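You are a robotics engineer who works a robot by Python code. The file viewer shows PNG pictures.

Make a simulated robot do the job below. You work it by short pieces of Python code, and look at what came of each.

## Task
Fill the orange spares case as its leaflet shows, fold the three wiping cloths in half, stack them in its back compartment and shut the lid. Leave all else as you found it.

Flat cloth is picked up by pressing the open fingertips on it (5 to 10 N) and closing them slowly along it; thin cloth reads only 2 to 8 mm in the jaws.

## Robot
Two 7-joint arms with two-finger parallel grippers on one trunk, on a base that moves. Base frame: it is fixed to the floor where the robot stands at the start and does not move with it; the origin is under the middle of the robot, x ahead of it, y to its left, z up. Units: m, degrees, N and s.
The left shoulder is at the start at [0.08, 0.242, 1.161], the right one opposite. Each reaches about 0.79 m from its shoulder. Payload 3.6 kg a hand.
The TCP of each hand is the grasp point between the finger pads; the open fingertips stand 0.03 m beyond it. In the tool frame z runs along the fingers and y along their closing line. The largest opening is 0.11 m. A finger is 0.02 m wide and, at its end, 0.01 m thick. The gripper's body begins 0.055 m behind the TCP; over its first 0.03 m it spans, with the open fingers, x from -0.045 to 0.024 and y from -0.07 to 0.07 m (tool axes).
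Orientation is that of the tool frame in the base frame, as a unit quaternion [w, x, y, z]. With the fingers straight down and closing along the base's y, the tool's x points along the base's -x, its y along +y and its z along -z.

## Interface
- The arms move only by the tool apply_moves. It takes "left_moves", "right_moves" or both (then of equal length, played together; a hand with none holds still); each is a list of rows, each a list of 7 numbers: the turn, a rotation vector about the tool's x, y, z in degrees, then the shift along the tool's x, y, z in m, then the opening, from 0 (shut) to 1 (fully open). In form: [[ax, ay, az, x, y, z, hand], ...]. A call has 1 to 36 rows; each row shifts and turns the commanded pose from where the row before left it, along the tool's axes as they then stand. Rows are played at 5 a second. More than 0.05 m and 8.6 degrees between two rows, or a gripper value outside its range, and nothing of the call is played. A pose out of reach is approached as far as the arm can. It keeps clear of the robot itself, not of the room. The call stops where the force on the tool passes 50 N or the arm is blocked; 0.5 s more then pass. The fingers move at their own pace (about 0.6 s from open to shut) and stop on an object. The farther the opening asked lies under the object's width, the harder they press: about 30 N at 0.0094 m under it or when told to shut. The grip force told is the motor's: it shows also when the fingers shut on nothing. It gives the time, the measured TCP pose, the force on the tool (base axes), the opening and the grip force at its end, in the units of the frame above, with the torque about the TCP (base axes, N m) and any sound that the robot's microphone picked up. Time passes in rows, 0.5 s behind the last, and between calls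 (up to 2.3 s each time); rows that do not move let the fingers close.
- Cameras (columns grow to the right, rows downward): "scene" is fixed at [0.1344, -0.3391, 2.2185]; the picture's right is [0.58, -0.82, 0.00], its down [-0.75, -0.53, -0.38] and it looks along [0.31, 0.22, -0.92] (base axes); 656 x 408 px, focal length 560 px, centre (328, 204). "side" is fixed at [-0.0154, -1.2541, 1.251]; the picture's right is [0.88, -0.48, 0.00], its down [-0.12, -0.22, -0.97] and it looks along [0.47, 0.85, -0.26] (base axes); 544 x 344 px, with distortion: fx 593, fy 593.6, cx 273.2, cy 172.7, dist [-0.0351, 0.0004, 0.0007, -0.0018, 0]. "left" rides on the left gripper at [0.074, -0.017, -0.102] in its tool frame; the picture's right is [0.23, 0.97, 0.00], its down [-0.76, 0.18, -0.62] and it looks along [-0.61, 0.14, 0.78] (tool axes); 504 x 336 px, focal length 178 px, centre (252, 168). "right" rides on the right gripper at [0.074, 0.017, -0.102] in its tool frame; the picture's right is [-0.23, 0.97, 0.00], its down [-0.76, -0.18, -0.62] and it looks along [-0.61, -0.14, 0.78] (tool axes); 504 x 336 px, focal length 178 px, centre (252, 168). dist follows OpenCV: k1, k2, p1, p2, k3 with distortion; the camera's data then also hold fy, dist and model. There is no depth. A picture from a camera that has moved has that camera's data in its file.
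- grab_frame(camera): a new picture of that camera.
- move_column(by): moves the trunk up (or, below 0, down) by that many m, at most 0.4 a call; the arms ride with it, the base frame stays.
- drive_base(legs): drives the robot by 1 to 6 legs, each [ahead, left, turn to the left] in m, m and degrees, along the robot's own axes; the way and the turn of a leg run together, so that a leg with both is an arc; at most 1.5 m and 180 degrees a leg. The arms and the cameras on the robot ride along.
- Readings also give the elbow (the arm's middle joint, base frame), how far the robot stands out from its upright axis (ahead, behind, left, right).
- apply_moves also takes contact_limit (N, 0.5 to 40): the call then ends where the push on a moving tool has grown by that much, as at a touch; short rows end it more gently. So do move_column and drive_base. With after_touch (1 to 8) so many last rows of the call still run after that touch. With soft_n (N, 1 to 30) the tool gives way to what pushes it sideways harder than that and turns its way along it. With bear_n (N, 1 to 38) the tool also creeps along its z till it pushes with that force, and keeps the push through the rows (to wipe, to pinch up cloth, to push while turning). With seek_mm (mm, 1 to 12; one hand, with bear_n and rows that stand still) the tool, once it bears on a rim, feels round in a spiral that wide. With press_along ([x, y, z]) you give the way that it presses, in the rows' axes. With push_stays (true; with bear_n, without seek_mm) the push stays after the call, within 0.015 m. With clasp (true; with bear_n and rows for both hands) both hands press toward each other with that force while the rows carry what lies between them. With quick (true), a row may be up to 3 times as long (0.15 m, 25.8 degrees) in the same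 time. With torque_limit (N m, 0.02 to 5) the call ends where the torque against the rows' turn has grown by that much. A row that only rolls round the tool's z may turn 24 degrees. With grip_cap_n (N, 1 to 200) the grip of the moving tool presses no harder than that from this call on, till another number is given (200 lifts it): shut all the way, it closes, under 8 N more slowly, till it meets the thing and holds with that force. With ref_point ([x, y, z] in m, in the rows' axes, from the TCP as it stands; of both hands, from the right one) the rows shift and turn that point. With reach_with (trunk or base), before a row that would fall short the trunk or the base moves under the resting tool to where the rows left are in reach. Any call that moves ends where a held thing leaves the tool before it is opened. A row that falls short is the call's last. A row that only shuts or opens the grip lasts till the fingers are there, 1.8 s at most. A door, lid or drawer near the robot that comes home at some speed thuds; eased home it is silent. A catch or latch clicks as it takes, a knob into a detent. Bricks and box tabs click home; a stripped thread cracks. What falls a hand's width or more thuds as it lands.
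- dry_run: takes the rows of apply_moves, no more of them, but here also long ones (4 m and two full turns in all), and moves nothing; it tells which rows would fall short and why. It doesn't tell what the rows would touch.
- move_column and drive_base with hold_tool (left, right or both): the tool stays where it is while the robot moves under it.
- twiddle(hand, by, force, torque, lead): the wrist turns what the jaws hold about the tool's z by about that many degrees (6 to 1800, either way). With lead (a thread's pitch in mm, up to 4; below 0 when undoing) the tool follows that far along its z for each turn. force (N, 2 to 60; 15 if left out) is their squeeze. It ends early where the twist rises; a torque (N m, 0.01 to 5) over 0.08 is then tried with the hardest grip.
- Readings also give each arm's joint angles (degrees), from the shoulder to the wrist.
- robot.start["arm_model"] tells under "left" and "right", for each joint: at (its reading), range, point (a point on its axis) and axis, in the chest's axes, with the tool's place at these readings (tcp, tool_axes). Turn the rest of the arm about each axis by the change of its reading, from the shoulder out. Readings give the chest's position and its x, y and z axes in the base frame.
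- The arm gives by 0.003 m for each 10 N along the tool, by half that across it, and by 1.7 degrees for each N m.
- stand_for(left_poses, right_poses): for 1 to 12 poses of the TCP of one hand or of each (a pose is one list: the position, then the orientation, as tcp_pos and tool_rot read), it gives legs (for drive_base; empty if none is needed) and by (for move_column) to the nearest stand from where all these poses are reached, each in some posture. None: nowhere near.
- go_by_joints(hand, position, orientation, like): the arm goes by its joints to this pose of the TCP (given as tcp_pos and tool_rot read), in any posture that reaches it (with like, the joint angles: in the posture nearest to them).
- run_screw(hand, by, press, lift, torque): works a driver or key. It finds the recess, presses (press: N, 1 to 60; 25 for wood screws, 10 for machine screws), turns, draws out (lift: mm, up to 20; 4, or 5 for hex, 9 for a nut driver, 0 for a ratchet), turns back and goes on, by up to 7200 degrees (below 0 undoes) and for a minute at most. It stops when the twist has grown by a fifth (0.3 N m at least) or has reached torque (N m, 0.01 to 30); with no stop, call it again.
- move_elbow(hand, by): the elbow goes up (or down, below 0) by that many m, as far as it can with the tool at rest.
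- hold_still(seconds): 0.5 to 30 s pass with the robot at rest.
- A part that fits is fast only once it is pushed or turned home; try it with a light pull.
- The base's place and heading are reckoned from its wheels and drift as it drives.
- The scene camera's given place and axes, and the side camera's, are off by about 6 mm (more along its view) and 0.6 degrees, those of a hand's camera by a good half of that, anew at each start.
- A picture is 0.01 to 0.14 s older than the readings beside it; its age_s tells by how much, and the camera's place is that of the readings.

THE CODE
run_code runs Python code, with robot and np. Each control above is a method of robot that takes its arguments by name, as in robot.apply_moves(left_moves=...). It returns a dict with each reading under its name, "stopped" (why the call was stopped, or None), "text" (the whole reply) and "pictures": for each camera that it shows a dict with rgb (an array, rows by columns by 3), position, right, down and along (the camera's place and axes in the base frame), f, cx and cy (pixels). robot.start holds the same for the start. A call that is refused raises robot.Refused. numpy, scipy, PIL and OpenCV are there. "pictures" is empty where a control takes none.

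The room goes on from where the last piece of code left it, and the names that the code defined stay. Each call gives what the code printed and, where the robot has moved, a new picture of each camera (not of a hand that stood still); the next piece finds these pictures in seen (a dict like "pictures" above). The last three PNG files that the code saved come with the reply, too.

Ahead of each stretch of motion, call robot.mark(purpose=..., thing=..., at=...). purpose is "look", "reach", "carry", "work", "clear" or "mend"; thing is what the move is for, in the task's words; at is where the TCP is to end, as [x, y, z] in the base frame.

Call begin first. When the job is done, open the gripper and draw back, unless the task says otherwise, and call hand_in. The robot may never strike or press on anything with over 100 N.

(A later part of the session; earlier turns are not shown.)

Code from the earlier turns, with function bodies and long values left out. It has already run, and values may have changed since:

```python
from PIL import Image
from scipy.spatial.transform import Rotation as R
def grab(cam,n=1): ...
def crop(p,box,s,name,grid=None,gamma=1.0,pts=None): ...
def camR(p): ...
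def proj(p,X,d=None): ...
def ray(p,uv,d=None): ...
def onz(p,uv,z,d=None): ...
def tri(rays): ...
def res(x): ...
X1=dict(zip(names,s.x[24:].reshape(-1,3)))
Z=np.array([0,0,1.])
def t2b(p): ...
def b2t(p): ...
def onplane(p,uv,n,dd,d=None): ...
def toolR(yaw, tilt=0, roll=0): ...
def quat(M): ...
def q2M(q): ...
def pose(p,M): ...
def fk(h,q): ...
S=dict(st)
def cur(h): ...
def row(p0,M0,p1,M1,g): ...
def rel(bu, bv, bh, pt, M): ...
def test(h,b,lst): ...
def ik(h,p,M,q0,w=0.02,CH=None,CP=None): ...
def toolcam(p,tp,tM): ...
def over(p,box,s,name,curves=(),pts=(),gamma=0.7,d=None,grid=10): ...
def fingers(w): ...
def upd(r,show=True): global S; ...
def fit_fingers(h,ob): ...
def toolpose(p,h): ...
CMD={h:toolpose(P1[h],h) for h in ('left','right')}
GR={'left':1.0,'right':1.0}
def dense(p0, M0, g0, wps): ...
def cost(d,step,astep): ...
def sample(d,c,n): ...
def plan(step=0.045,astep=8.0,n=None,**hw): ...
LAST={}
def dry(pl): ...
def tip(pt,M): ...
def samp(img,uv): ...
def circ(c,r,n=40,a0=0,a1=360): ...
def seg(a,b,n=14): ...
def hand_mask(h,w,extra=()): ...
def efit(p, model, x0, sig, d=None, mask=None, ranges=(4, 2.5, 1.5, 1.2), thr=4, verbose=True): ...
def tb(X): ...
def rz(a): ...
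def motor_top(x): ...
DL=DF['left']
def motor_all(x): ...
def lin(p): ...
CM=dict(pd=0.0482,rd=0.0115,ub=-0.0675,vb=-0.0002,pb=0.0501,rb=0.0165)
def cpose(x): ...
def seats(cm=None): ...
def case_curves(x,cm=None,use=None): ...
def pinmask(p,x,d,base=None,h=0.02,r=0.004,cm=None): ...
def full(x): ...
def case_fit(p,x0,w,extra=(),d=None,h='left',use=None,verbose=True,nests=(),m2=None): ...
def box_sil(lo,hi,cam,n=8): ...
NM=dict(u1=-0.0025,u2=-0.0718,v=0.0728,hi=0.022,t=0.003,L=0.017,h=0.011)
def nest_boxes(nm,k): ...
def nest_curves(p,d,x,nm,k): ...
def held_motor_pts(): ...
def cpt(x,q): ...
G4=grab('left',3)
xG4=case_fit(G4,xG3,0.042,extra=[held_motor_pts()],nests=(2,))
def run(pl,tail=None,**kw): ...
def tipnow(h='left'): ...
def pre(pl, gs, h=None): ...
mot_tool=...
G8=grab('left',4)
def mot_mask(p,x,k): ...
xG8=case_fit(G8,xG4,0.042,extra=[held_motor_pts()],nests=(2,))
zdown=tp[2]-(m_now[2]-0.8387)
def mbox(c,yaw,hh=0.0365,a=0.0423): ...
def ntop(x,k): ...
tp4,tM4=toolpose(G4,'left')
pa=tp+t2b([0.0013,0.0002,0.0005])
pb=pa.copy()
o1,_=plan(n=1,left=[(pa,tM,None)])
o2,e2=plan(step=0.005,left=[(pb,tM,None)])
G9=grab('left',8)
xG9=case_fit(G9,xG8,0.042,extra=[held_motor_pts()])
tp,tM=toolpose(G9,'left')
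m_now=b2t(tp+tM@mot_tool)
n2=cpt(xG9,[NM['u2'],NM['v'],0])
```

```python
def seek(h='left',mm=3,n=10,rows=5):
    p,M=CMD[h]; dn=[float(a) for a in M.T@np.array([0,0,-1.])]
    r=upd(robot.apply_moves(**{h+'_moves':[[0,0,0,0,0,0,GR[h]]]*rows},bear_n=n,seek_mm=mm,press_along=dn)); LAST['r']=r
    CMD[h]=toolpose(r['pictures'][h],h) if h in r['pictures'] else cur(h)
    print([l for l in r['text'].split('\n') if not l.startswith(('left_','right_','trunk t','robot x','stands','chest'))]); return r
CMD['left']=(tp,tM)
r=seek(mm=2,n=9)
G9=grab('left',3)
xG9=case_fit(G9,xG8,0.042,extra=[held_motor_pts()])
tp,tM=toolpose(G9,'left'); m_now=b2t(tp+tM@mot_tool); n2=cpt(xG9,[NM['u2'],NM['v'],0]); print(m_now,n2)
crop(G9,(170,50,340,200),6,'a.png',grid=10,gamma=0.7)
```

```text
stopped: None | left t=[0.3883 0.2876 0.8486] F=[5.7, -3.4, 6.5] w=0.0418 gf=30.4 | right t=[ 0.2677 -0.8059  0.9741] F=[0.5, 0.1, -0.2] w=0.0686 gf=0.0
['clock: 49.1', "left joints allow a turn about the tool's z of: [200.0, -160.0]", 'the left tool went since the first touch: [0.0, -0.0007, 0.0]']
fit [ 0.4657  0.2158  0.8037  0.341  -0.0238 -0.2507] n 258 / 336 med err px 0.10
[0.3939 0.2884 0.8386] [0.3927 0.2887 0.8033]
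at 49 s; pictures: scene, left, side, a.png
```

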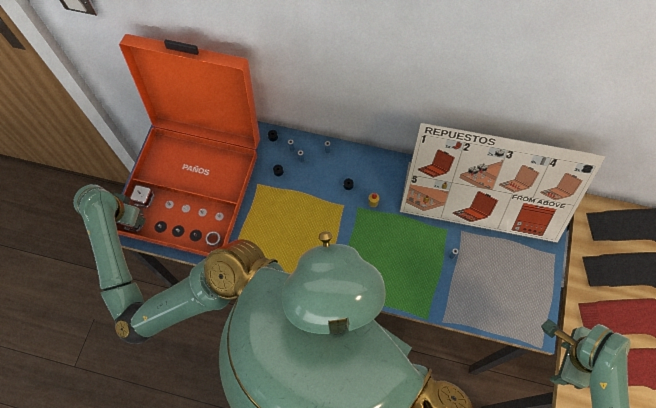

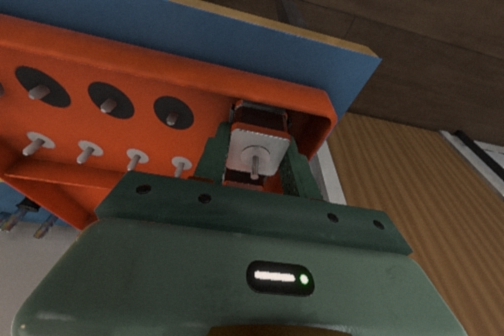

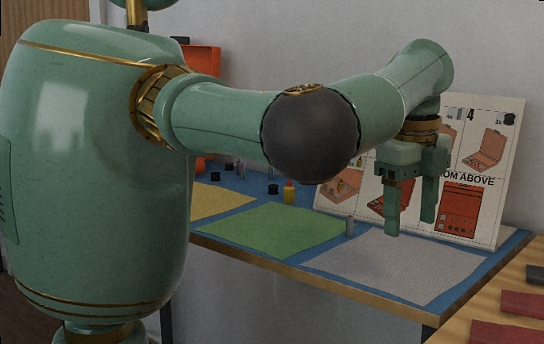

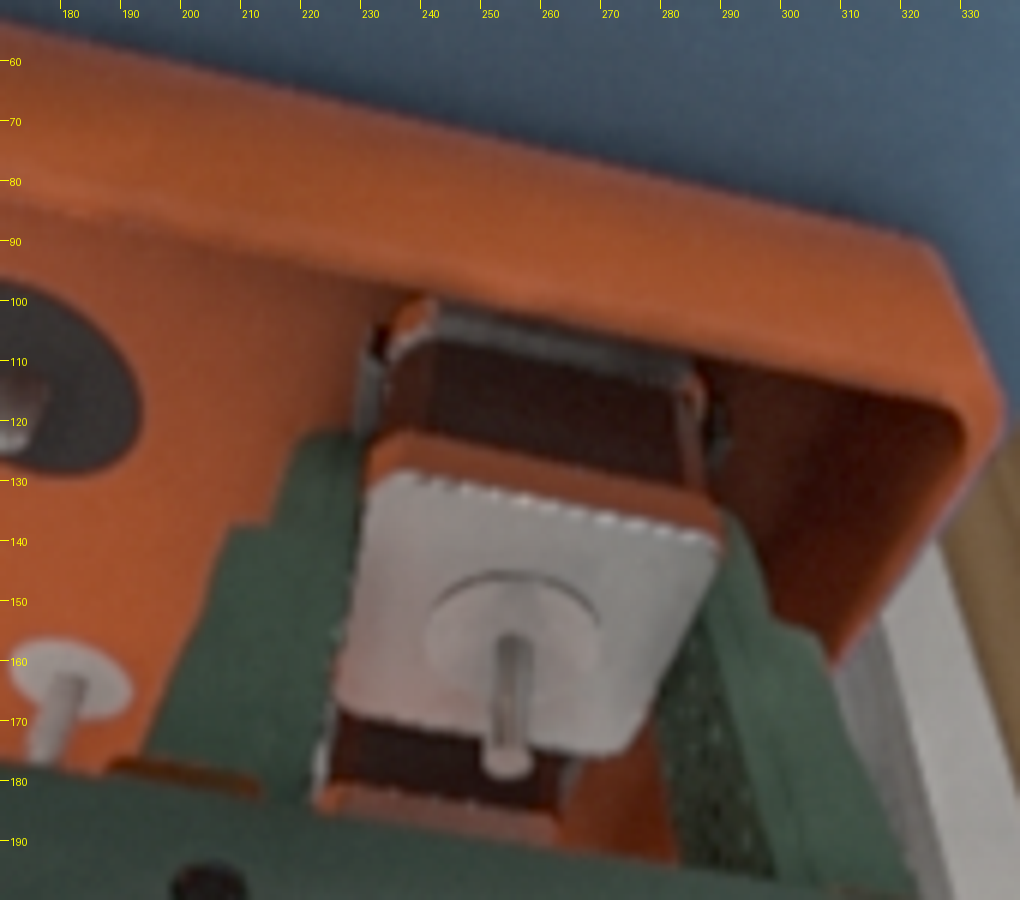

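```python
robot.mark(purpose='clear',thing='second motor',at=list(tp+[0,0,0.07]))
r=upd(robot.apply_moves(left_moves=[[0,0,0,0,0,0,0.48]])); GR['left']=0.48
r=upd(robot.move_column(by=0.07))
print(S['left_joint angles'],S['chest position'],S['chest axes'])
G10=grab('left',3); CMD['left']=toolpose(G10,'left'); CMD['right']=cur('right')
crop(G10,(0,0,400,215),3.5,'a.png',grid=20,gamma=0.8)
```

```text
stopped: None | left t=[0.3877 0.2884 0.8482] F=[0.1, 0.2, -0.1] w=0.0527 gf=0.0 | right t=[ 0.2681 -0.8049  0.9747] F=[0.4, 0.4, -0.3] w=0.0686 gf=0.1
stopped: None | left t=[0.3866 0.2904 0.9144] F=[0.4, 0.0, -0.5] w=0.0527 gf=0.2 | right t=[ 0.2681 -0.8044  1.0436] F=[0.2, 0.2, 0.1] w=0.0686 gf=0.1
[-66.7, 31.2, 76.5, 108.7, 107.3, -92.5, 9.6] [0.2345, -0.2325, 1.1873] [[0.9891, 0.0024, -0.1472], [-0.0024, 1.0, 0.0], [0.1472, 0.0004, 0.9891]]
at 53 s; pictures: scene, right, left, side, a.png
```

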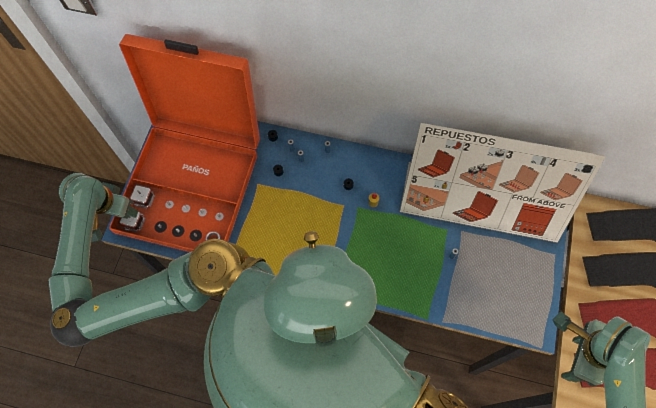

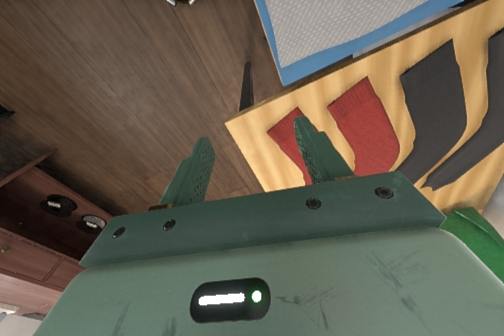

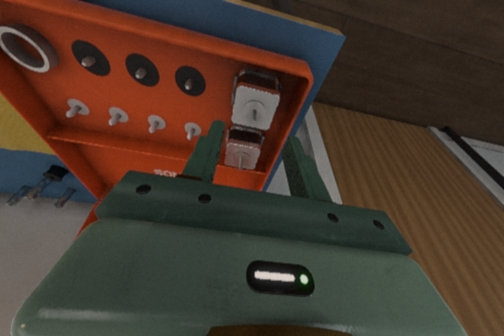

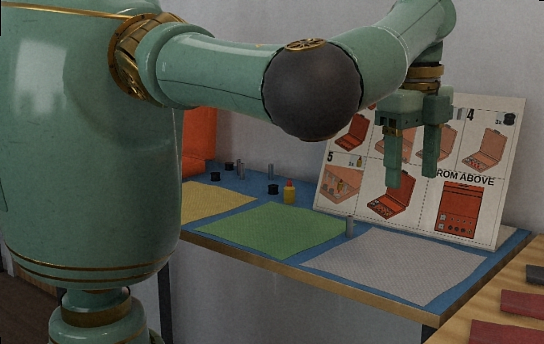

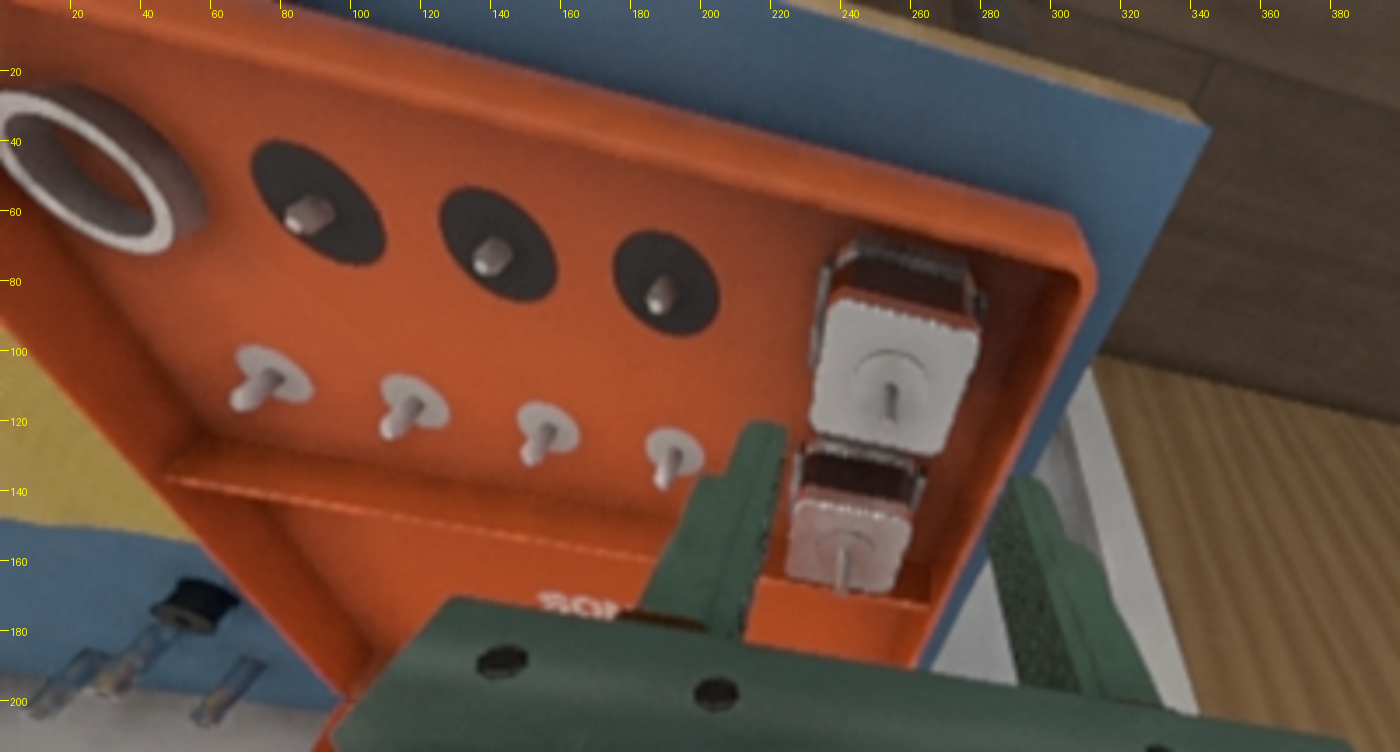

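```python
PT=dict(s1=(0.716,-0.063),s2=(0.6895,-0.098),s3=(0.735,-0.1645),s4=(0.512,-0.563))
def dry_seq(seq,h='left',step=0.045):
    sv=(CMD[h],GR[h]); rows=[]
    for wps in seq:
        o,e=plan(step=step,**{h:wps}); rows+=o[h+'_moves']; CMD[h]=e[h][:2]; GR[h]=e[h][2]
    CMD[h],GR[h]=sv
    if len(rows)>36: return 'too many %d'%len(rows)
    return '%d rows: '%len(rows)+robot.dry_run(**{h+'_moves':rows})['text'][:230]
def longrows(lst,h='left'):
    p0,M0=CMD[h]; rows=[]
    for p,M in lst: rows.append(row(p0,M0,p,M,0.4)); p0,M0=p,M
    return robot.dry_run(**{h+'_moves':rows})['text'][:200]
Ms=toolR(0,12); M4=toolR(-45,15)
probe=[(tip([.6,-.3,.89],M4),M4),(tip([.512,-.563,.89],M4),M4),(tip([.512,-.563,.82],M4),M4)]
for name,mid in [('direct',[]),('far',[((.55,.2,.885),Ms)]),('near',[((.42,.05,.885),Ms)]),('tilt30',[((.50,.15,.885),toolR(30,35))]),('tilt45',[((.50,.15,.885),toolR(45,50)),((.62,-.02,.885),toolR(20,45))]),('tiltback',[((.50,.15,.885),toolR(0,-15))]),('roll',[((.50,.15,.885),toolR(0,10,25))]),('roll-',[((.50,.15,.885),toolR(0,10,-25))])]:
    lst=[(tip(p,M),M) for p,M in mid]+[(tip([.69,-.098,.885],Ms),Ms)]
    print(name,'|',longrows(lst),'|',longrows(lst+probe))
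```

```text
direct | every row is in reach | every row is in reach
far | every row is in reach | every row is in reach
near | left hand would fall short: row 1, 2 (row 1: joint 4 at its end (1 is at the shoulder); short by 0.054 m and 0.0 degrees; another posture of the arm reaches the last pose; with reach_with the robot lo | left hand would fall short: row 1, 2 (row 1: joint 4 at its end (1 is at the shoulder); short by 0.054 m and 0.0 degrees; another posture of the arm reaches the last pose; with reach_with the robot lo
tilt30 | every row is in reach | every row is in reach
tilt45 | left hand would fall short: row 2 (row 2: joint 4 at its end (1 is at the shoulder); short by 0.186 m and 24.0 degrees; another posture of the arm reaches the last pose; with reach_with the robot look | left hand would fall short: row 2 (row 2: joint 4 at its end (1 is at the shoulder); short by 0.186 m and 24.0 degrees; another posture of the arm reaches the last pose; with reach_with the robot look
tiltback | every row is in reach | every row is in reach
roll | every row is in reach | every row is in reach
roll- | every row is in reach | every row is in reach
at 53 s; pictures: scene, side
```

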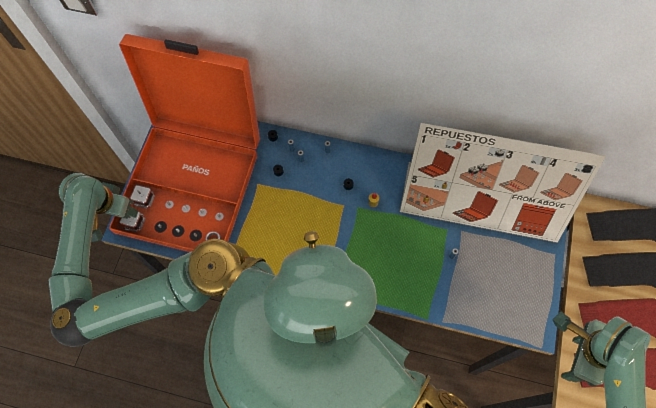

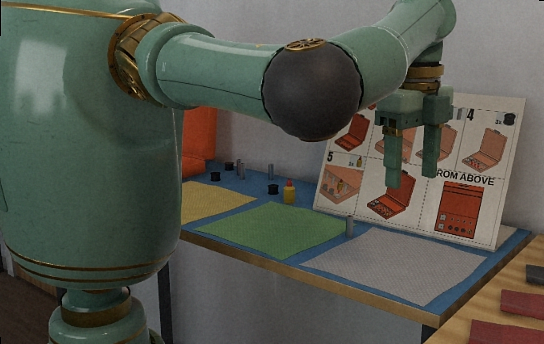

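```python
M4=toolR(-45,12)
pl=plan(left=[(tip([0.53,0.12,0.89],Ms),None,None,0.1),(tip([0.60,-0.10,0.89],Ms),toolR(-15,12),None,0.15),(tip([0.518,-0.555,0.885],M4),M4,0.32,0.03),(tip([0.513,-0.564,0.855],M4),M4,0.32)])
ok=dry(pl)
o=pl[0]['left_moves']+[row(pl[1]['left'][0],M4,pl[1]['left'][0]-[0,0,0.042],M4,0.32)]
print(robot.dry_run(left_moves=o)['text'])
if ok:
    robot.mark(purpose='reach',thing='first spacer',at=list(tip([0.513,-0.564,0.814],M4)))
    r=run(pl); print(S['left_joint angles'],b2t(S['left_elbow']))
    G=grab('left',4); crop(G,(200,70,320,180),9,'a.png',grid=10,gamma=0.7)
```

```text
23 rows: left hand would fall short: row 16, 17, 18, 19, 20, 21, 22, 23 (row 16: joint 1, 2 at its end (1 is at the shoulder); short by 0.01 m and 1.0 degrees; another posture of the arm reaches the last pose; with reach_with the robot looks for a place from which the rows are in reach)
left hand would fall short: row 16, 17, 18, 19, 20, 21, 22, 23, 24 (row 16: joint 1, 2 at its end (1 is at the shoulder); short by 0.01 m and 1.0 degrees; another posture of the arm reaches the last pose; with reach_with the robot looks for a place from which the rows are in reach)
at 53 s; pictures: scene, side
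```

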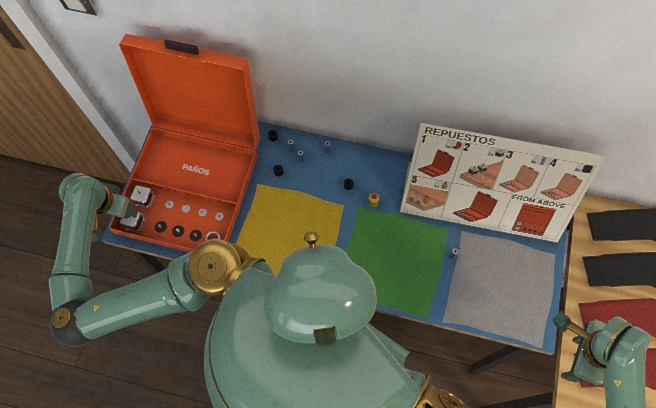

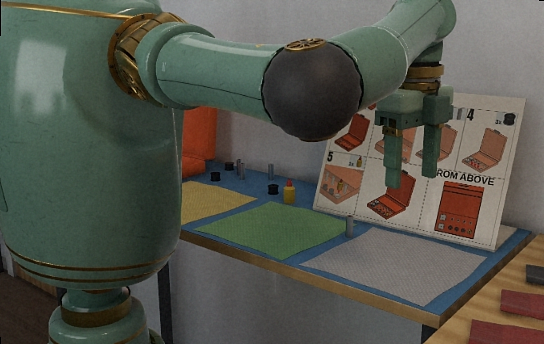

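```python
def p_s4(u1,u2,z,y2,tl=12,v2=-0.10):
    return plan(left=[(tip([u1,0.13,z],Ms),toolR(0,tl),None,0.1),(tip([u2,v2,z],Ms),toolR(y2,tl),None,0.12),(tip([0.518,-0.555,0.885],M4),M4,0.32,0.03),(tip([0.513,-0.564,0.855],M4),M4,0.32)])
import itertools
for u1,u2,z,y2,tl in itertools.product((0.53,0.58),(0.62,0.68),(0.88,),(0,-20),(0,12,25)):
    pl=p_s4(u1,u2,z,y2,tl); t=robot.dry_run(**pl[0])['text']; print(u1,u2,z,y2,tl,len(pl[0]['left_moves']),t[:110])
```

```text
0.53 0.62 0.88 0 0 23 left hand would fall short: row 16, 17, 18, 19, 20, 21, 22, 23 (row 16: joint 1, 2 at its end (1 is at the sho
0.53 0.62 0.88 0 12 23 left hand would fall short: row 16, 17, 18, 19, 20, 21, 22, 23 (row 16: joint 1, 2 at its end (1 is at the sho
0.53 0.62 0.88 0 25 23 every row is in reach
0.53 0.62 0.88 -20 0 23 left hand would fall short: row 16, 17, 18, 19, 20, 21, 22, 23 (row 16: joint 1, 2 at its end (1 is at the sho
0.53 0.62 0.88 -20 12 23 left hand would fall short: row 16, 17, 18, 19, 20, 21, 22, 23 (row 16: joint 1, 2 at its end (1 is at the sho
0.53 0.62 0.88 -20 25 23 every row is in reach
0.53 0.68 0.88 0 0 24 left hand would fall short: row 17, 18, 19, 20, 21, 22, 23, 24 (row 17: joint 1, 2 at its end (1 is at the sho
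0.53 0.68 0.88 0 12 24 left hand would fall short: row 17, 18, 19, 20, 21, 22, 23, 24 (row 17: joint 1, 2 at its end (1 is at the sho
0.53 0.68 0.88 0 25 24 every row is in reach
0.53 0.68 0.88 -20 0 24 left hand would fall short: row 17, 18, 19, 20, 21, 22, 23, 24 (row 17: joint 1, 2 at its end (1 is at the sho
0.53 0.68 0.88 -20 12 24 left hand would fall short: row 17, 18, 19, 20, 21, 22, 23, 24 (row 17: joint 1, 2 at its end (1 is at the sho
0.53 0.68 0.88 -20 25 24 every row is in reach
0.58 0.62 0.88 0 0 23 left hand would fall short: row 16, 17, 18, 19, 20, 21, 22, 23 (row 16: joint 1, 2 at its end (1 is at the sho
0.58 0.62 0.88 0 12 23 left hand would fall short: row 16, 17, 18, 19, 20, 21, 22, 23 (row 16: joint 1, 2 at its end (1 is at the sho
0.58 0.62 0.88 0 25 23 every row is in reach
0.58 0.62 0.88 -20 0 23 left hand would fall short: row 16, 17, 18, 19, 20, 21, 22, 23 (row 16: joint 1, 2 at its end (1 is at the sho
0.58 0.62 0.88 -20 12 23 left hand would fall short: row 16, 17, 18, 19, 20, 21, 22, 23 (row 16: joint 1, 2 at its end (1 is at the sho
0.58 0.62 0.88 -20 25 23 every row is in reach
0.58 0.68 0.88 0 0 24 left hand would fall short: row 17, 18, 19, 20, 21, 22, 23, 24 (row 17: joint 1, 2 at its end (1 is at the sho
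0.58 0.68 0.88 0 12 24 left hand would fall short: row 17, 18, 19, 20, 21, 22, 23, 24 (row 17: joint 1, 2 at its end (1 is at the sho
0.58 0.68 0.88 0 25 24 every row is in reach
0.58 0.68 0.88 -20 0 24 left hand would fall short: row 17, 18, 19, 20, 21, 22, 23, 24 (row 17: joint 1, 2 at its end (1 is at the sho
0.58 0.68 0.88 -20 12 24 left hand would fall short: row 17, 18, 19, 20, 21, 22, 23, 24 (row 17: joint 1, 2 at its end (1 is at the sho
0.58 0.68 0.88 -20 25 24 every row is in reach
at 53 s; pictures: scene, side
```

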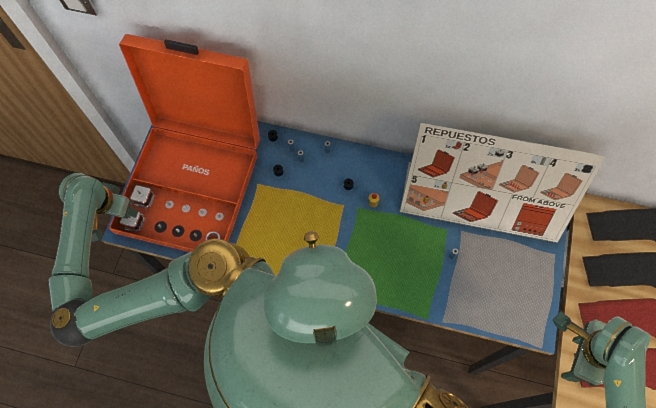

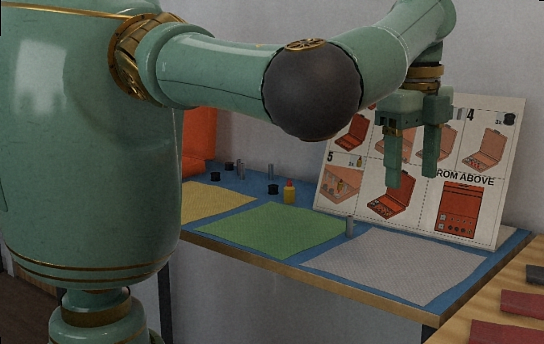

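```python
pl=p_s4(0.55,0.62,0.885,-12,28)
ok=dry(pl)
o=pl[0]['left_moves']+[row(pl[1]['left'][0],M4,pl[1]['left'][0]-[0,0,0.042],M4,0.32)]
t=robot.dry_run(left_moves=o)['text']; print(t)
if ok and 'every' in t:
    robot.mark(purpose='reach',thing='first spacer',at=list(tip([0.513,-0.564,0.814],M4)))
    r=run(pl); print(S['left_joint angles'],b2t(S['left_elbow']))
    G=grab('left',4); crop(G,(200,70,320,180),9,'a.png',grid=10,gamma=0.7)
```

```text
23 rows: every row is in reach
every row is in reach
stopped: None | left t=[ 0.5093 -0.5596  0.8847] F=[0.1, -0.1, 0.1] w=0.0347 gf=0.1 | right t=[ 0.2683 -0.805   1.0448] F=[0.5, 0.3, -0.3] w=0.0686 gf=0.1
left reached minus aimed [ 0.7131 -0.0431  0.3556] [ 0.2575 -0.0108  0.2921]
["left joints allow a turn about the tool's z of: [250.0, -90.0]"]
[58.8, -12.3, -57.1, 70.8, 71.0, -121.4, 78.7] [ 0.4313 -0.254   1.0071]
at 58 s; pictures: scene, left, side, a.png
```

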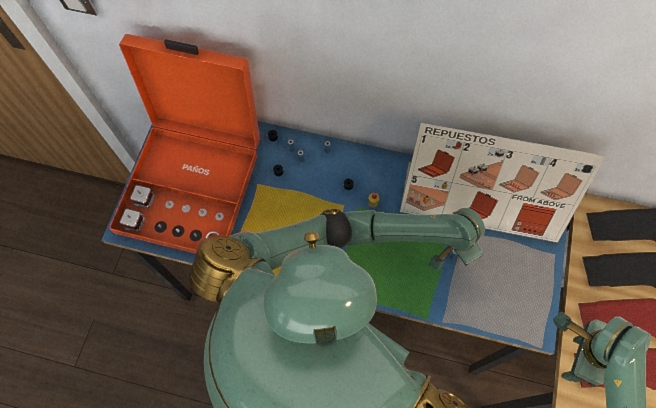

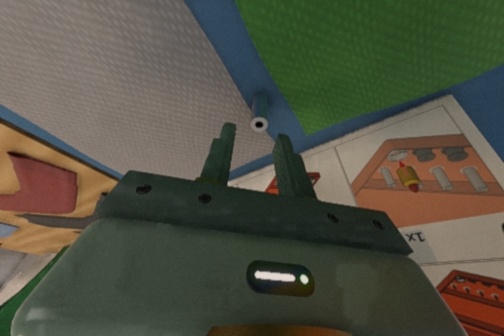

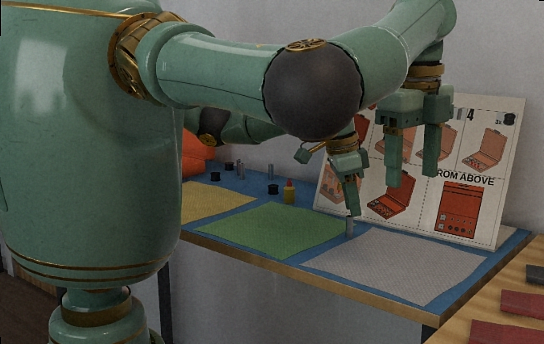

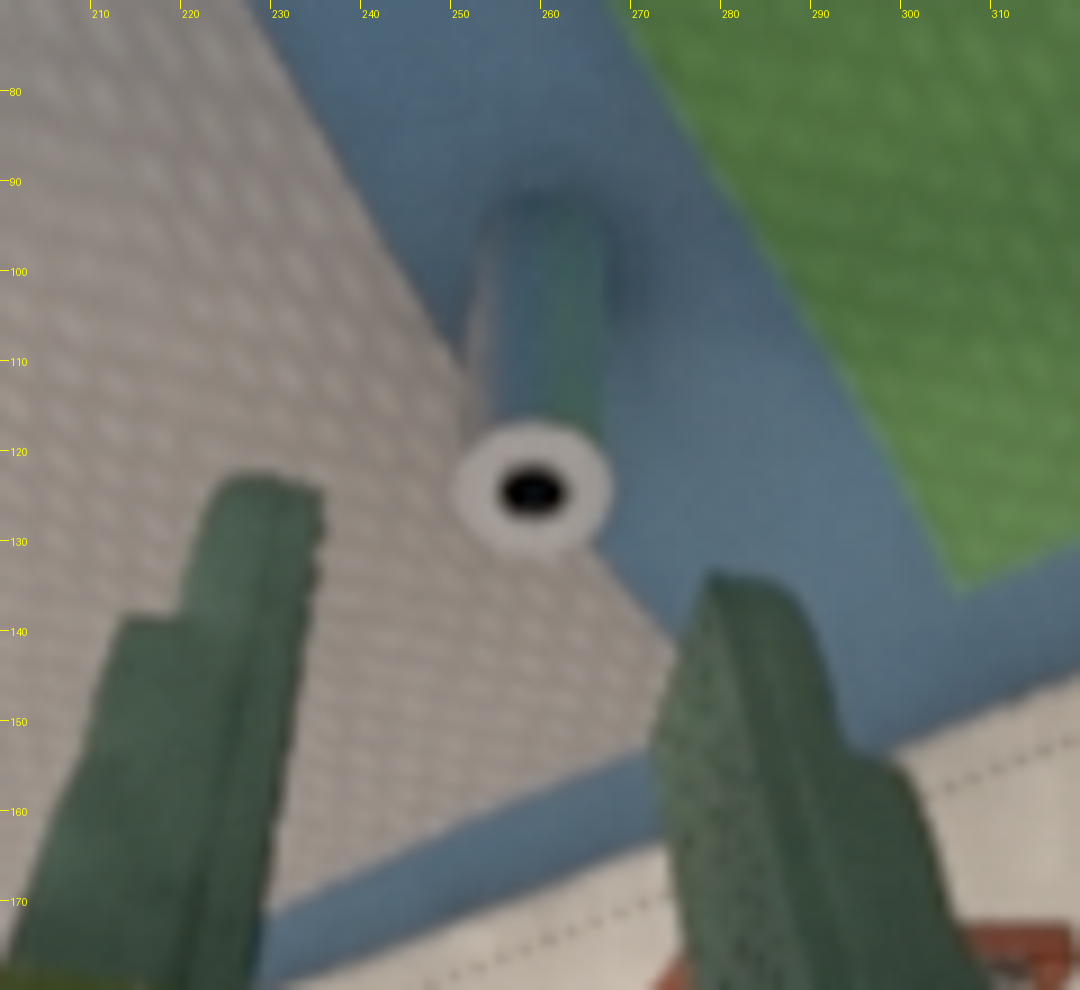

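```python
def ring_top(x):
    u,v,z,ro,ri=x
    return [(tb(circ([u,v,z],ro,40)),1),(tb(circ([u,v,z],ri,28)),-1)]
p0=b2t(onz(G,(259.2,124.5),0.8415,DL)); print(p0)
xs=efit(lin(G),ring_top,list(p0)+[0.0078,0.0034],[.003,.003,1e-6,.001,.001],DL,ranges=(2,1.5,1.2))
over(G,(200,70,320,180),7,'a.png',[c for c,_ in ring_top(xs)]+[tb(circ([xs[0],xs[1],0.796],xs[3]))],d=DL)
Gs4=G
print(b2t(onz(G,(306.5,136),0.7975,DL)),b2t(X1['gBR']))
im=Image.fromarray(G['rgb']).rotate(200,Image.BICUBIC,expand=True); im.resize((im.width*2,im.height*2),Image.BICUBIC).save('b.png')
```

```text
[ 0.5111 -0.5587  0.8415]
fit [ 0.5113 -0.5588  0.8415  0.0075  0.0037] n 68 / 68 med err px 0.07
[ 0.5826 -0.5343  0.7975] [ 0.5739 -0.5311  0.7973]
at 58 s; pictures: a.png, b.png
```

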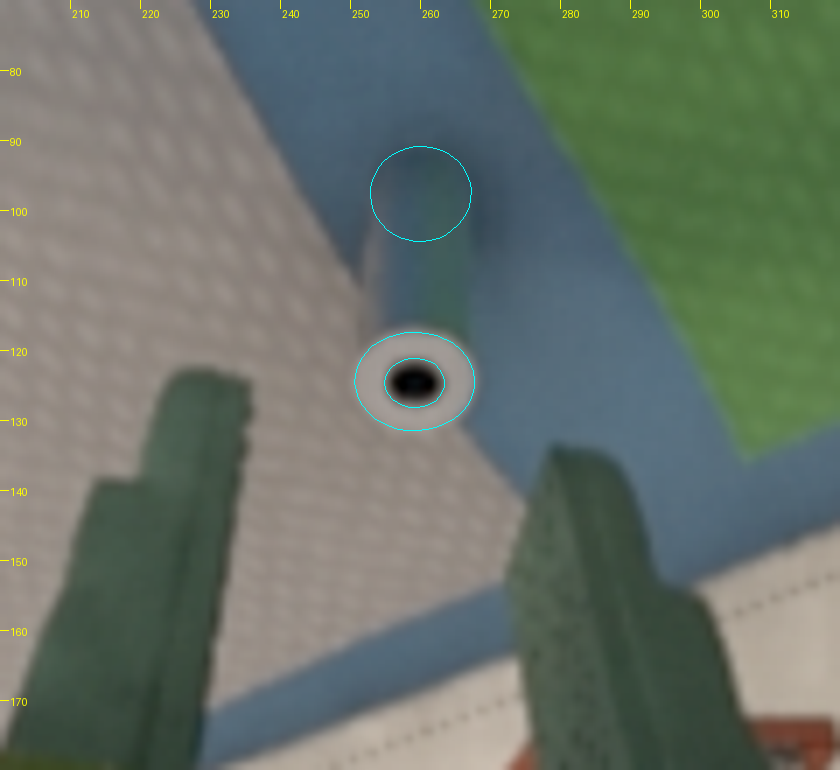

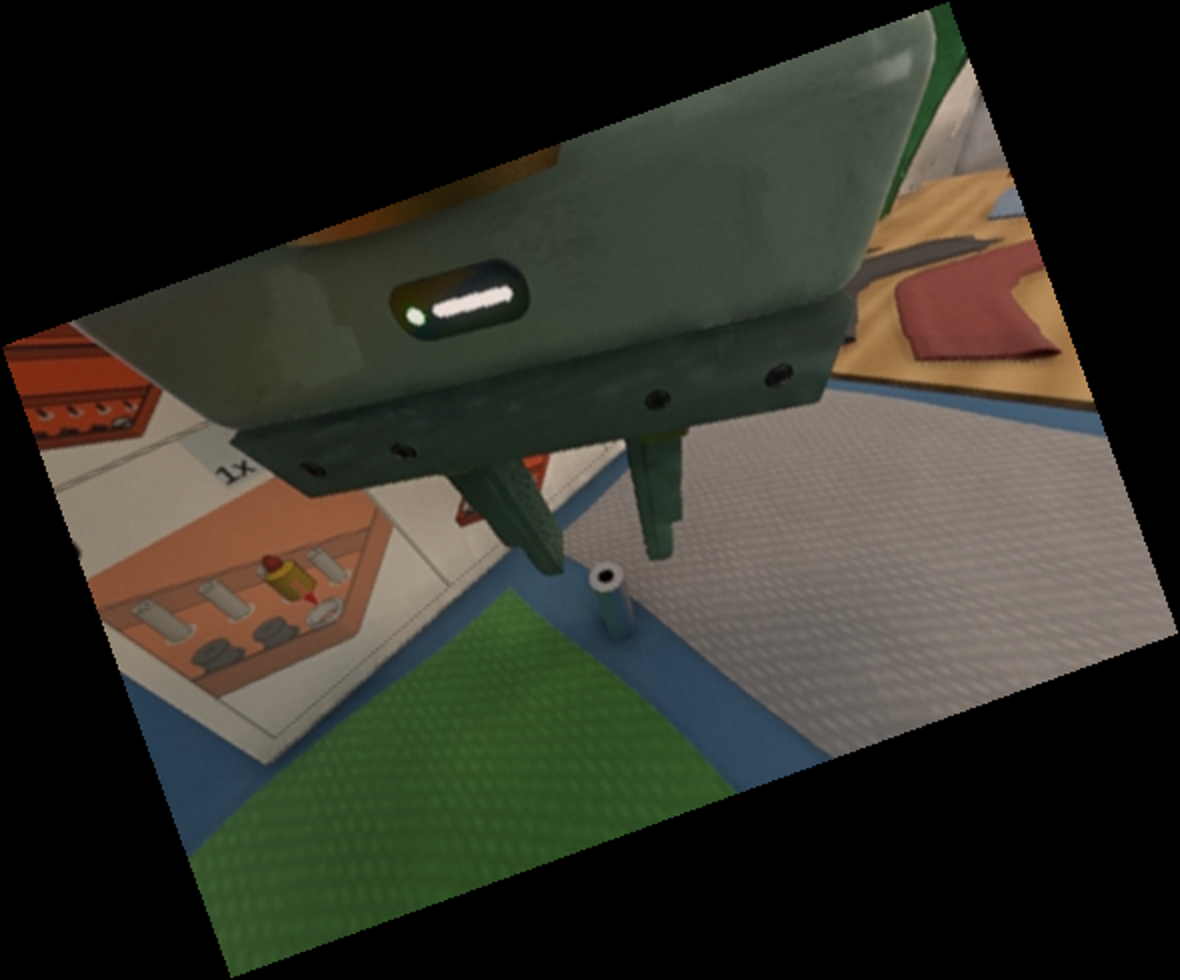

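```python
def grasp_tip(uv,yaw,tilt,ztip,zc):
    f=np.array([np.cos(np.radians(yaw)),np.sin(np.radians(yaw)),0]); l=np.array([-f[1],f[0],0])
    return np.array([uv[0],uv[1],ztip])+f*np.tan(np.radians(tilt))*(zc-ztip)-0.0007*l
def grasp(uv,yaw,tilt,ztip,zc,g_pre,g_cl,zmid):
    M=toolR(yaw,tilt); g=grasp_tip(uv,yaw,tilt,ztip,zc)
    pl=plan(step=0.018,left=[(tip([g[0],g[1],zmid],M),M,None,0.01),(tip(g,M),M,g_pre)])
    if not dry(pl): return None
    return run(pl,tail=[g_pre,g_cl,g_cl])
r=grasp(xs[:2],-45,12,0.817,0.829,0.22,0.0,0.843)
G=grab('left',5); tpg,tMg=toolpose(G,'left')
xs2=efit(lin(G),ring_top,list(xs[:3])+[0.0075,0.0037],[.003,.003,1e-6,.001,.001],DL,ranges=(3,2,1.5,1.2))
xs3=efit(lin(G),ring_top,list(xs[:3])+[0.0075,0.0037],[.003,.003,.005,1e-6,1e-6],DL,ranges=(3,2,1.5,1.2))
over(G,(200,80,320,190),8,'a.png',[c for c,_ in ring_top(xs2)]+[tb(circ([xs2[0],xs2[1],0.796],xs2[3]))],d=DL)
print(tMg.T@(t2b(xs2[:3])-tpg))
```

```text
3 rows: every row is in reach
stopped: None | left t=[ 0.5088 -0.5564  0.8458] F=[0.2, -0.1, -0.1] w=0.0139 gf=30.3 | right t=[ 0.2683 -0.805   1.0448] F=[0.3, 0.4, -0.2] w=0.0686 gf=0.1
left reached minus aimed [ 0.6173  0.2321 -0.5444] [-0.3438  0.2196 -0.2502]
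["left joints allow a turn about the tool's z of: [250.0, -90.0]"]
fit [ 0.5122 -0.5587  0.8415  0.0074  0.0038] n 49 / 68 med err px 0.08
fit [ 0.5123 -0.5588  0.8413  0.0075  0.0037] n 49 / 68 med err px 0.11
[-0.0031  0.0004  0.004 ]
at 60 s; pictures: scene, left, side, a.png
```

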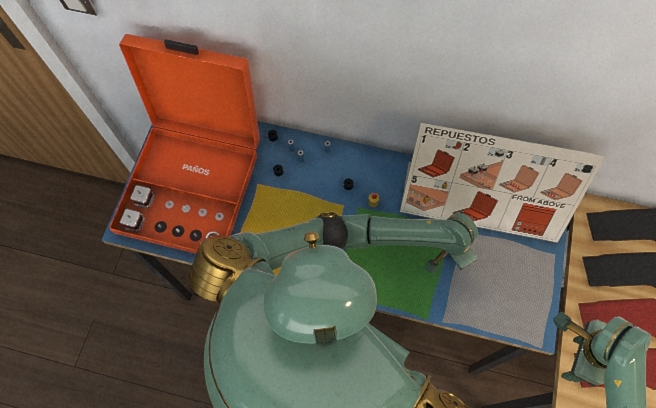

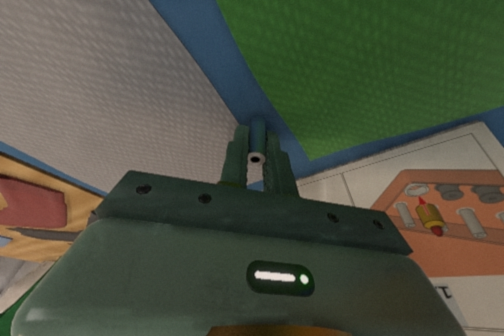

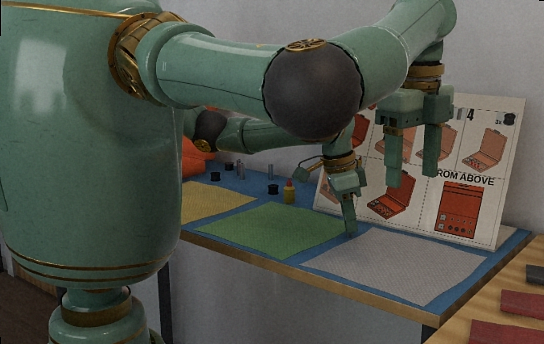

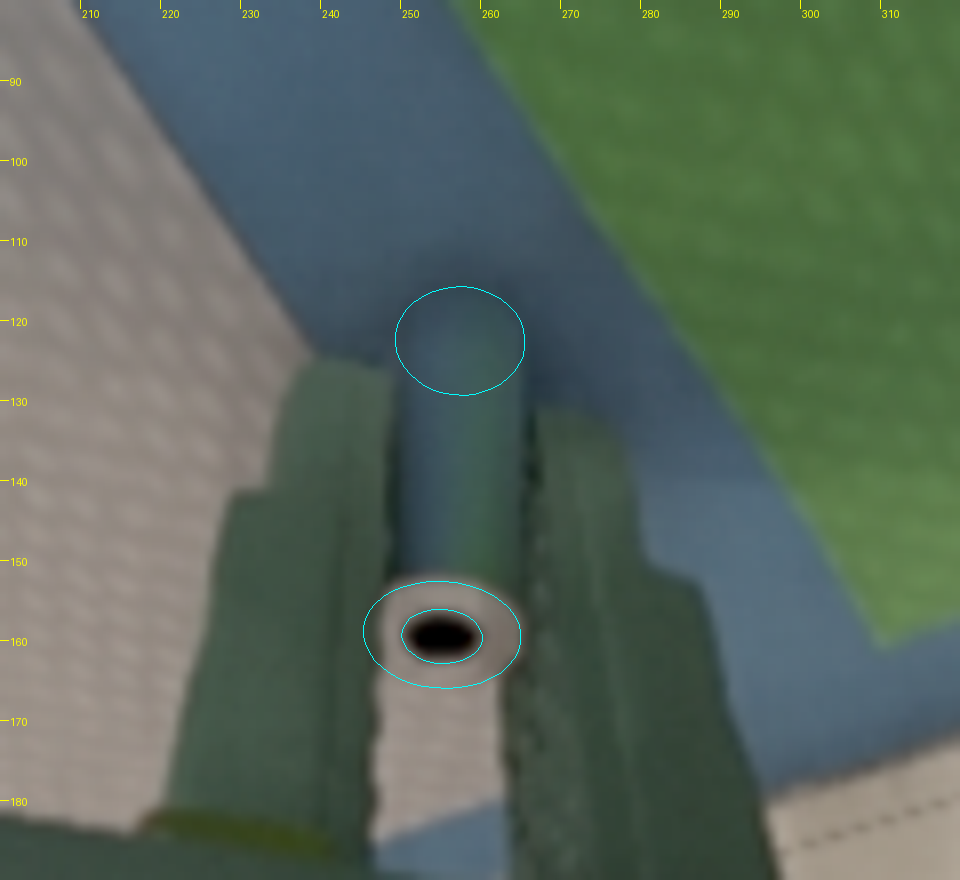

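```python
xC=xG9.copy()
for n,uv in [('d2',(542/3.8,546/3.8)),('d4',(191/3.8,484/3.8)),('b2',(480/3.8,320/3.8))]:
    c=t2b(cpt(xG8,seats()[n])); print(n,'pin height',tri([ray(G8,uv,DL),(c,Z)])[2]-c[2])
ZT=0.798
def held(G,model,x0,sig,ztop,**kw):
    tp,tM=toolpose(G,'left'); x0=list(x0); x0[2]=ztop
    c,v=ray(G,proj(G,t2b(x0[:3]),DL)[0],DL)
    x=efit(lin(G),model,x0,sig,DL,**kw)
    return dict(top=tM.T@(t2b(x[:3])-tp),up=tM.T@Z,x=x)
H=held(G,ring_top,[0.5112,-0.5578,0,.0075,.0037],[.003,.003,1e-6,.001,.001],0.843,ranges=(3,2,1.5,1.2)); H['len']=0.045; H['r']=0.0075
print(H)
def upright(yaw,H):
    # tool orientation with this yaw that holds the part upright
    M=toolR(yaw,np.degrees(np.arcsin(-H['up'][0])))
    a=np.cross(M@H['up'],Z); return R.from_rotvec(a).as_matrix()@M
def over_seat(c,gap,M,H):
    return t2b(c+np.array([0,0,gap+H['len']]))-M@H['top']
def held_pts(H):
    a=np.linspace(0,2*np.pi,12); e1=np.array([0,1.,0]); e2=np.cross(H['up'],e1)
    ring=(H['r']+.001)*(np.cos(a)[:,None]*e1+np.sin(a)[:,None]*e2)
    return np.r_[H['top']+ring,H['top']-H['up']*H['len']+ring]
Mp=upright(0,H); print(np.degrees(R.from_matrix(Mp@toolR(0,12).T).as_rotvec()))
hov=over_seat(cpt(xC,seats()['d1']),0.028,Mp,H); t0=tipnow()
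pl=plan(left=[(tip([t0[0],t0[1],0.875],tMg),tMg,None,0.03),(tip([0.55,-0.15,0.89],Mp),toolR(-15,12),None,0.15),(hov+[0,0,0.035],Mp,None,0.03),(hov,Mp,None)])
if dry(pl):
    robot.mark(purpose='carry',thing='first spacer onto its pin',at=list(hov-[0,0,0.028]))
    r=run(pl); print(S['left_joint angles'],b2t(S['left_elbow']))
    G=grab('left',5); xC=case_fit(G,xC,0.014,extra=[held_pts(H)])
    tp,tM=toolpose(G,'left'); top=b2t(tp+tM@H['top']); bot=b2t(tp+tM@(H['top']-H['up']*H['len'])); c=cpt(xC,seats()['d1']); print(top,bot,c)
    over(G,(200,70,320,180),9,'a.png',[tb(circ(top,.0075)),tb(circ(bot,.0075)),tb(circ(c,CM['rd']))],d=DL)
```

```text
d2 pin height 0.02046821014354505
d4 pin height 0.020494504590444107
b2 pin height 0.011395728221787138
fit [ 0.5108 -0.5578  0.843   0.0073  0.0037] n 49 / 68 med err px 0.09
{'top': array([-0.0018,  0.    ,  0.0022]), 'up': array([-0.2072, -0.0082, -0.9783]), 'x': array([ 0.5108, -0.5578,  0.843 ,  0.0073,  0.0037]), 'len': 0.045, 'r': 0.0075}
[-0.4517 -0.1343 -0.0002]
21 rows: every row is in reach
stopped: None | left t=[0.4616 0.2161 0.8795] F=[0.3, -0.1, -0.3] w=0.0139 gf=29.6 | right t=[ 0.2682 -0.8046  1.0451] F=[0.4, 0.2, -0.2] w=0.0686 gf=0.0
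left reached minus aimed [-1.8337  0.2412  1.0026] [ 0.2146 -0.1775  0.2238]
["left joints allow a turn about the tool's z of: [190.0, -210.0]"]
[30.6, 123.1, -87.8, 115.1, 111.3, -15.4, 7.3] [0.2884 0.1946 1.3218]
fit [ 0.4673  0.2153  0.8032  0.1941 -0.01   -0.1136] n 231 / 336 med err px 0.09
[0.4644 0.2165 0.8768] [0.4645 0.2165 0.8318] [0.4673 0.2153 0.8032]
at 64 s; pictures: scene, left, side, a.png
```

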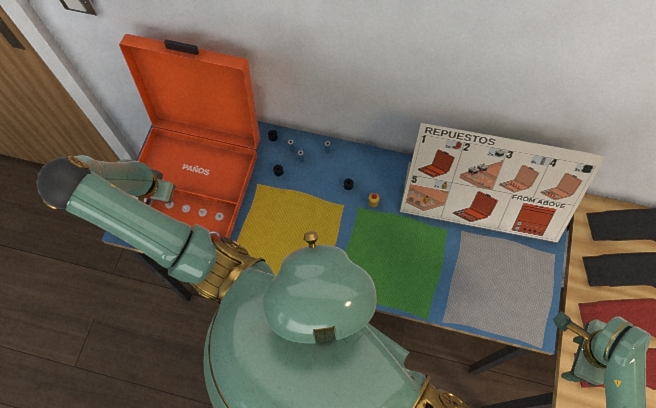

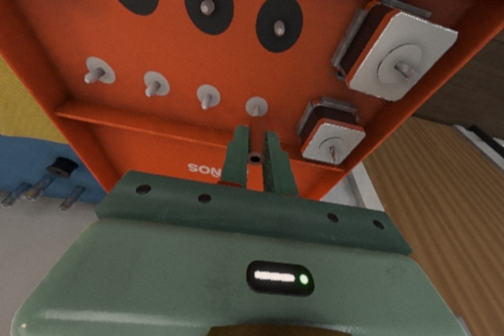

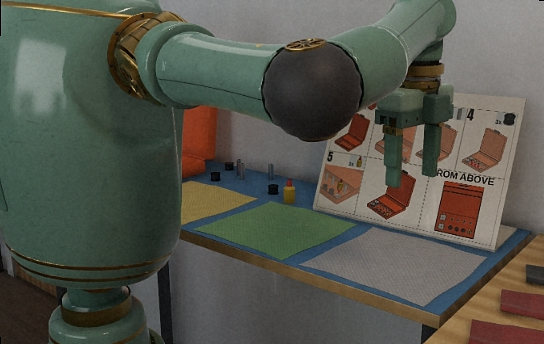

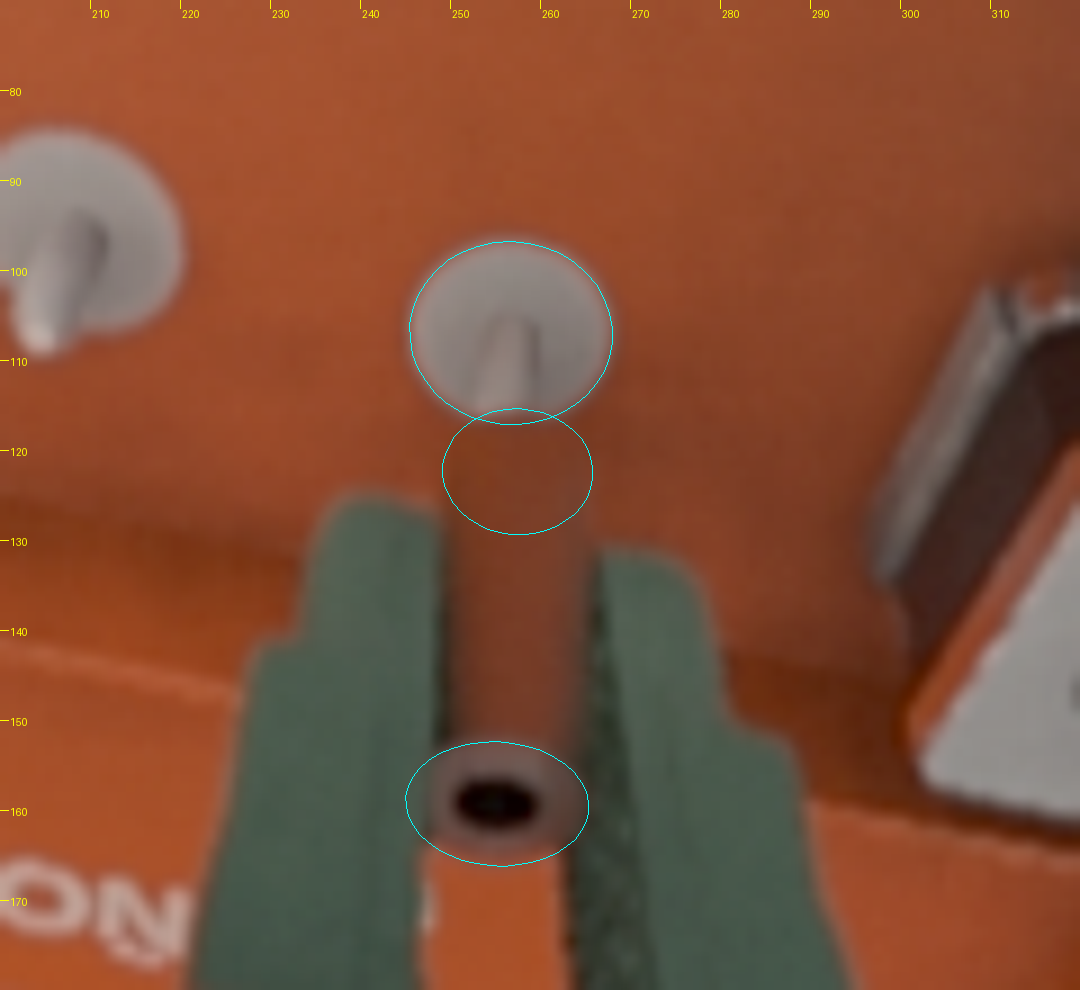

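```python
def insert(c,H,bias=(0,0),pin=0.0205,lim=5,extra=0.003,G=None):
    tp,tM=CMD['left']; bot=b2t(tp+tM@(H['top']-H['up']*H['len']))
    d=c-bot; gap=-d[2]; d[2]=0; d[:2]+=bias; assert np.linalg.norm(d)<0.008
    p1=tp+t2b(d); pa=p1-[0,0,max(gap-pin-0.003,0.001)]; pb=p1-[0,0,gap+extra]
    o1,_=plan(n=2,left=[(pa,tM,None)]); CMD['left']=(pa,tM)
    o2,e2=plan(step=0.005,left=[(pb,tM,None)]); CMD['left']=(tp,tM)
    r=run(({'left_moves':o1['left_moves']+o2['left_moves']},e2),contact_limit=lim)
    G=grab('left',3); CMD['left']=toolpose(G,'left'); tp,tM=CMD['left']
    bot=b2t(tp+tM@(H['top']-H['up']*H['len'])); print('bottom minus seat (mm)',(bot-c)*1000,'torque',b2t(r['left_wrist_torque']))
    crop(G,(180,70,340,190),7,'a.png',grid=10,gamma=0.7)
    return G
CMD['left']=(tp,tM)
G=insert(c,H,bias=(-0.0003,-0.0002))
```

```text
stopped: stopped in row 9 (left hand): the force on the tool changed by as much as was asked; the commanded pose now lies on the row's line, as far along as the tool got | left t=[0.4642 0.2146 0.8518] F=[-1.1, 0.0, 1.2] w=0.0139 gf=30.0 | right t=[ 0.268  -0.8047  1.0449] F=[0.6, 0.2, -0.1] w=0.0686 gf=0.1
["left joints allow a turn about the tool's z of: [190.0, -210.0]", "stopped in row 9 (left hand): the force on the tool changed by as much as was asked; the commanded pose now lies on the row's line, as far along as the tool got"]
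bottom minus seat (mm) [-0.5204 -0.3276  1.217 ] torque [0.0591 0.0414 0.01  ]
at 67 s; pictures: scene, left, side, a.png
```

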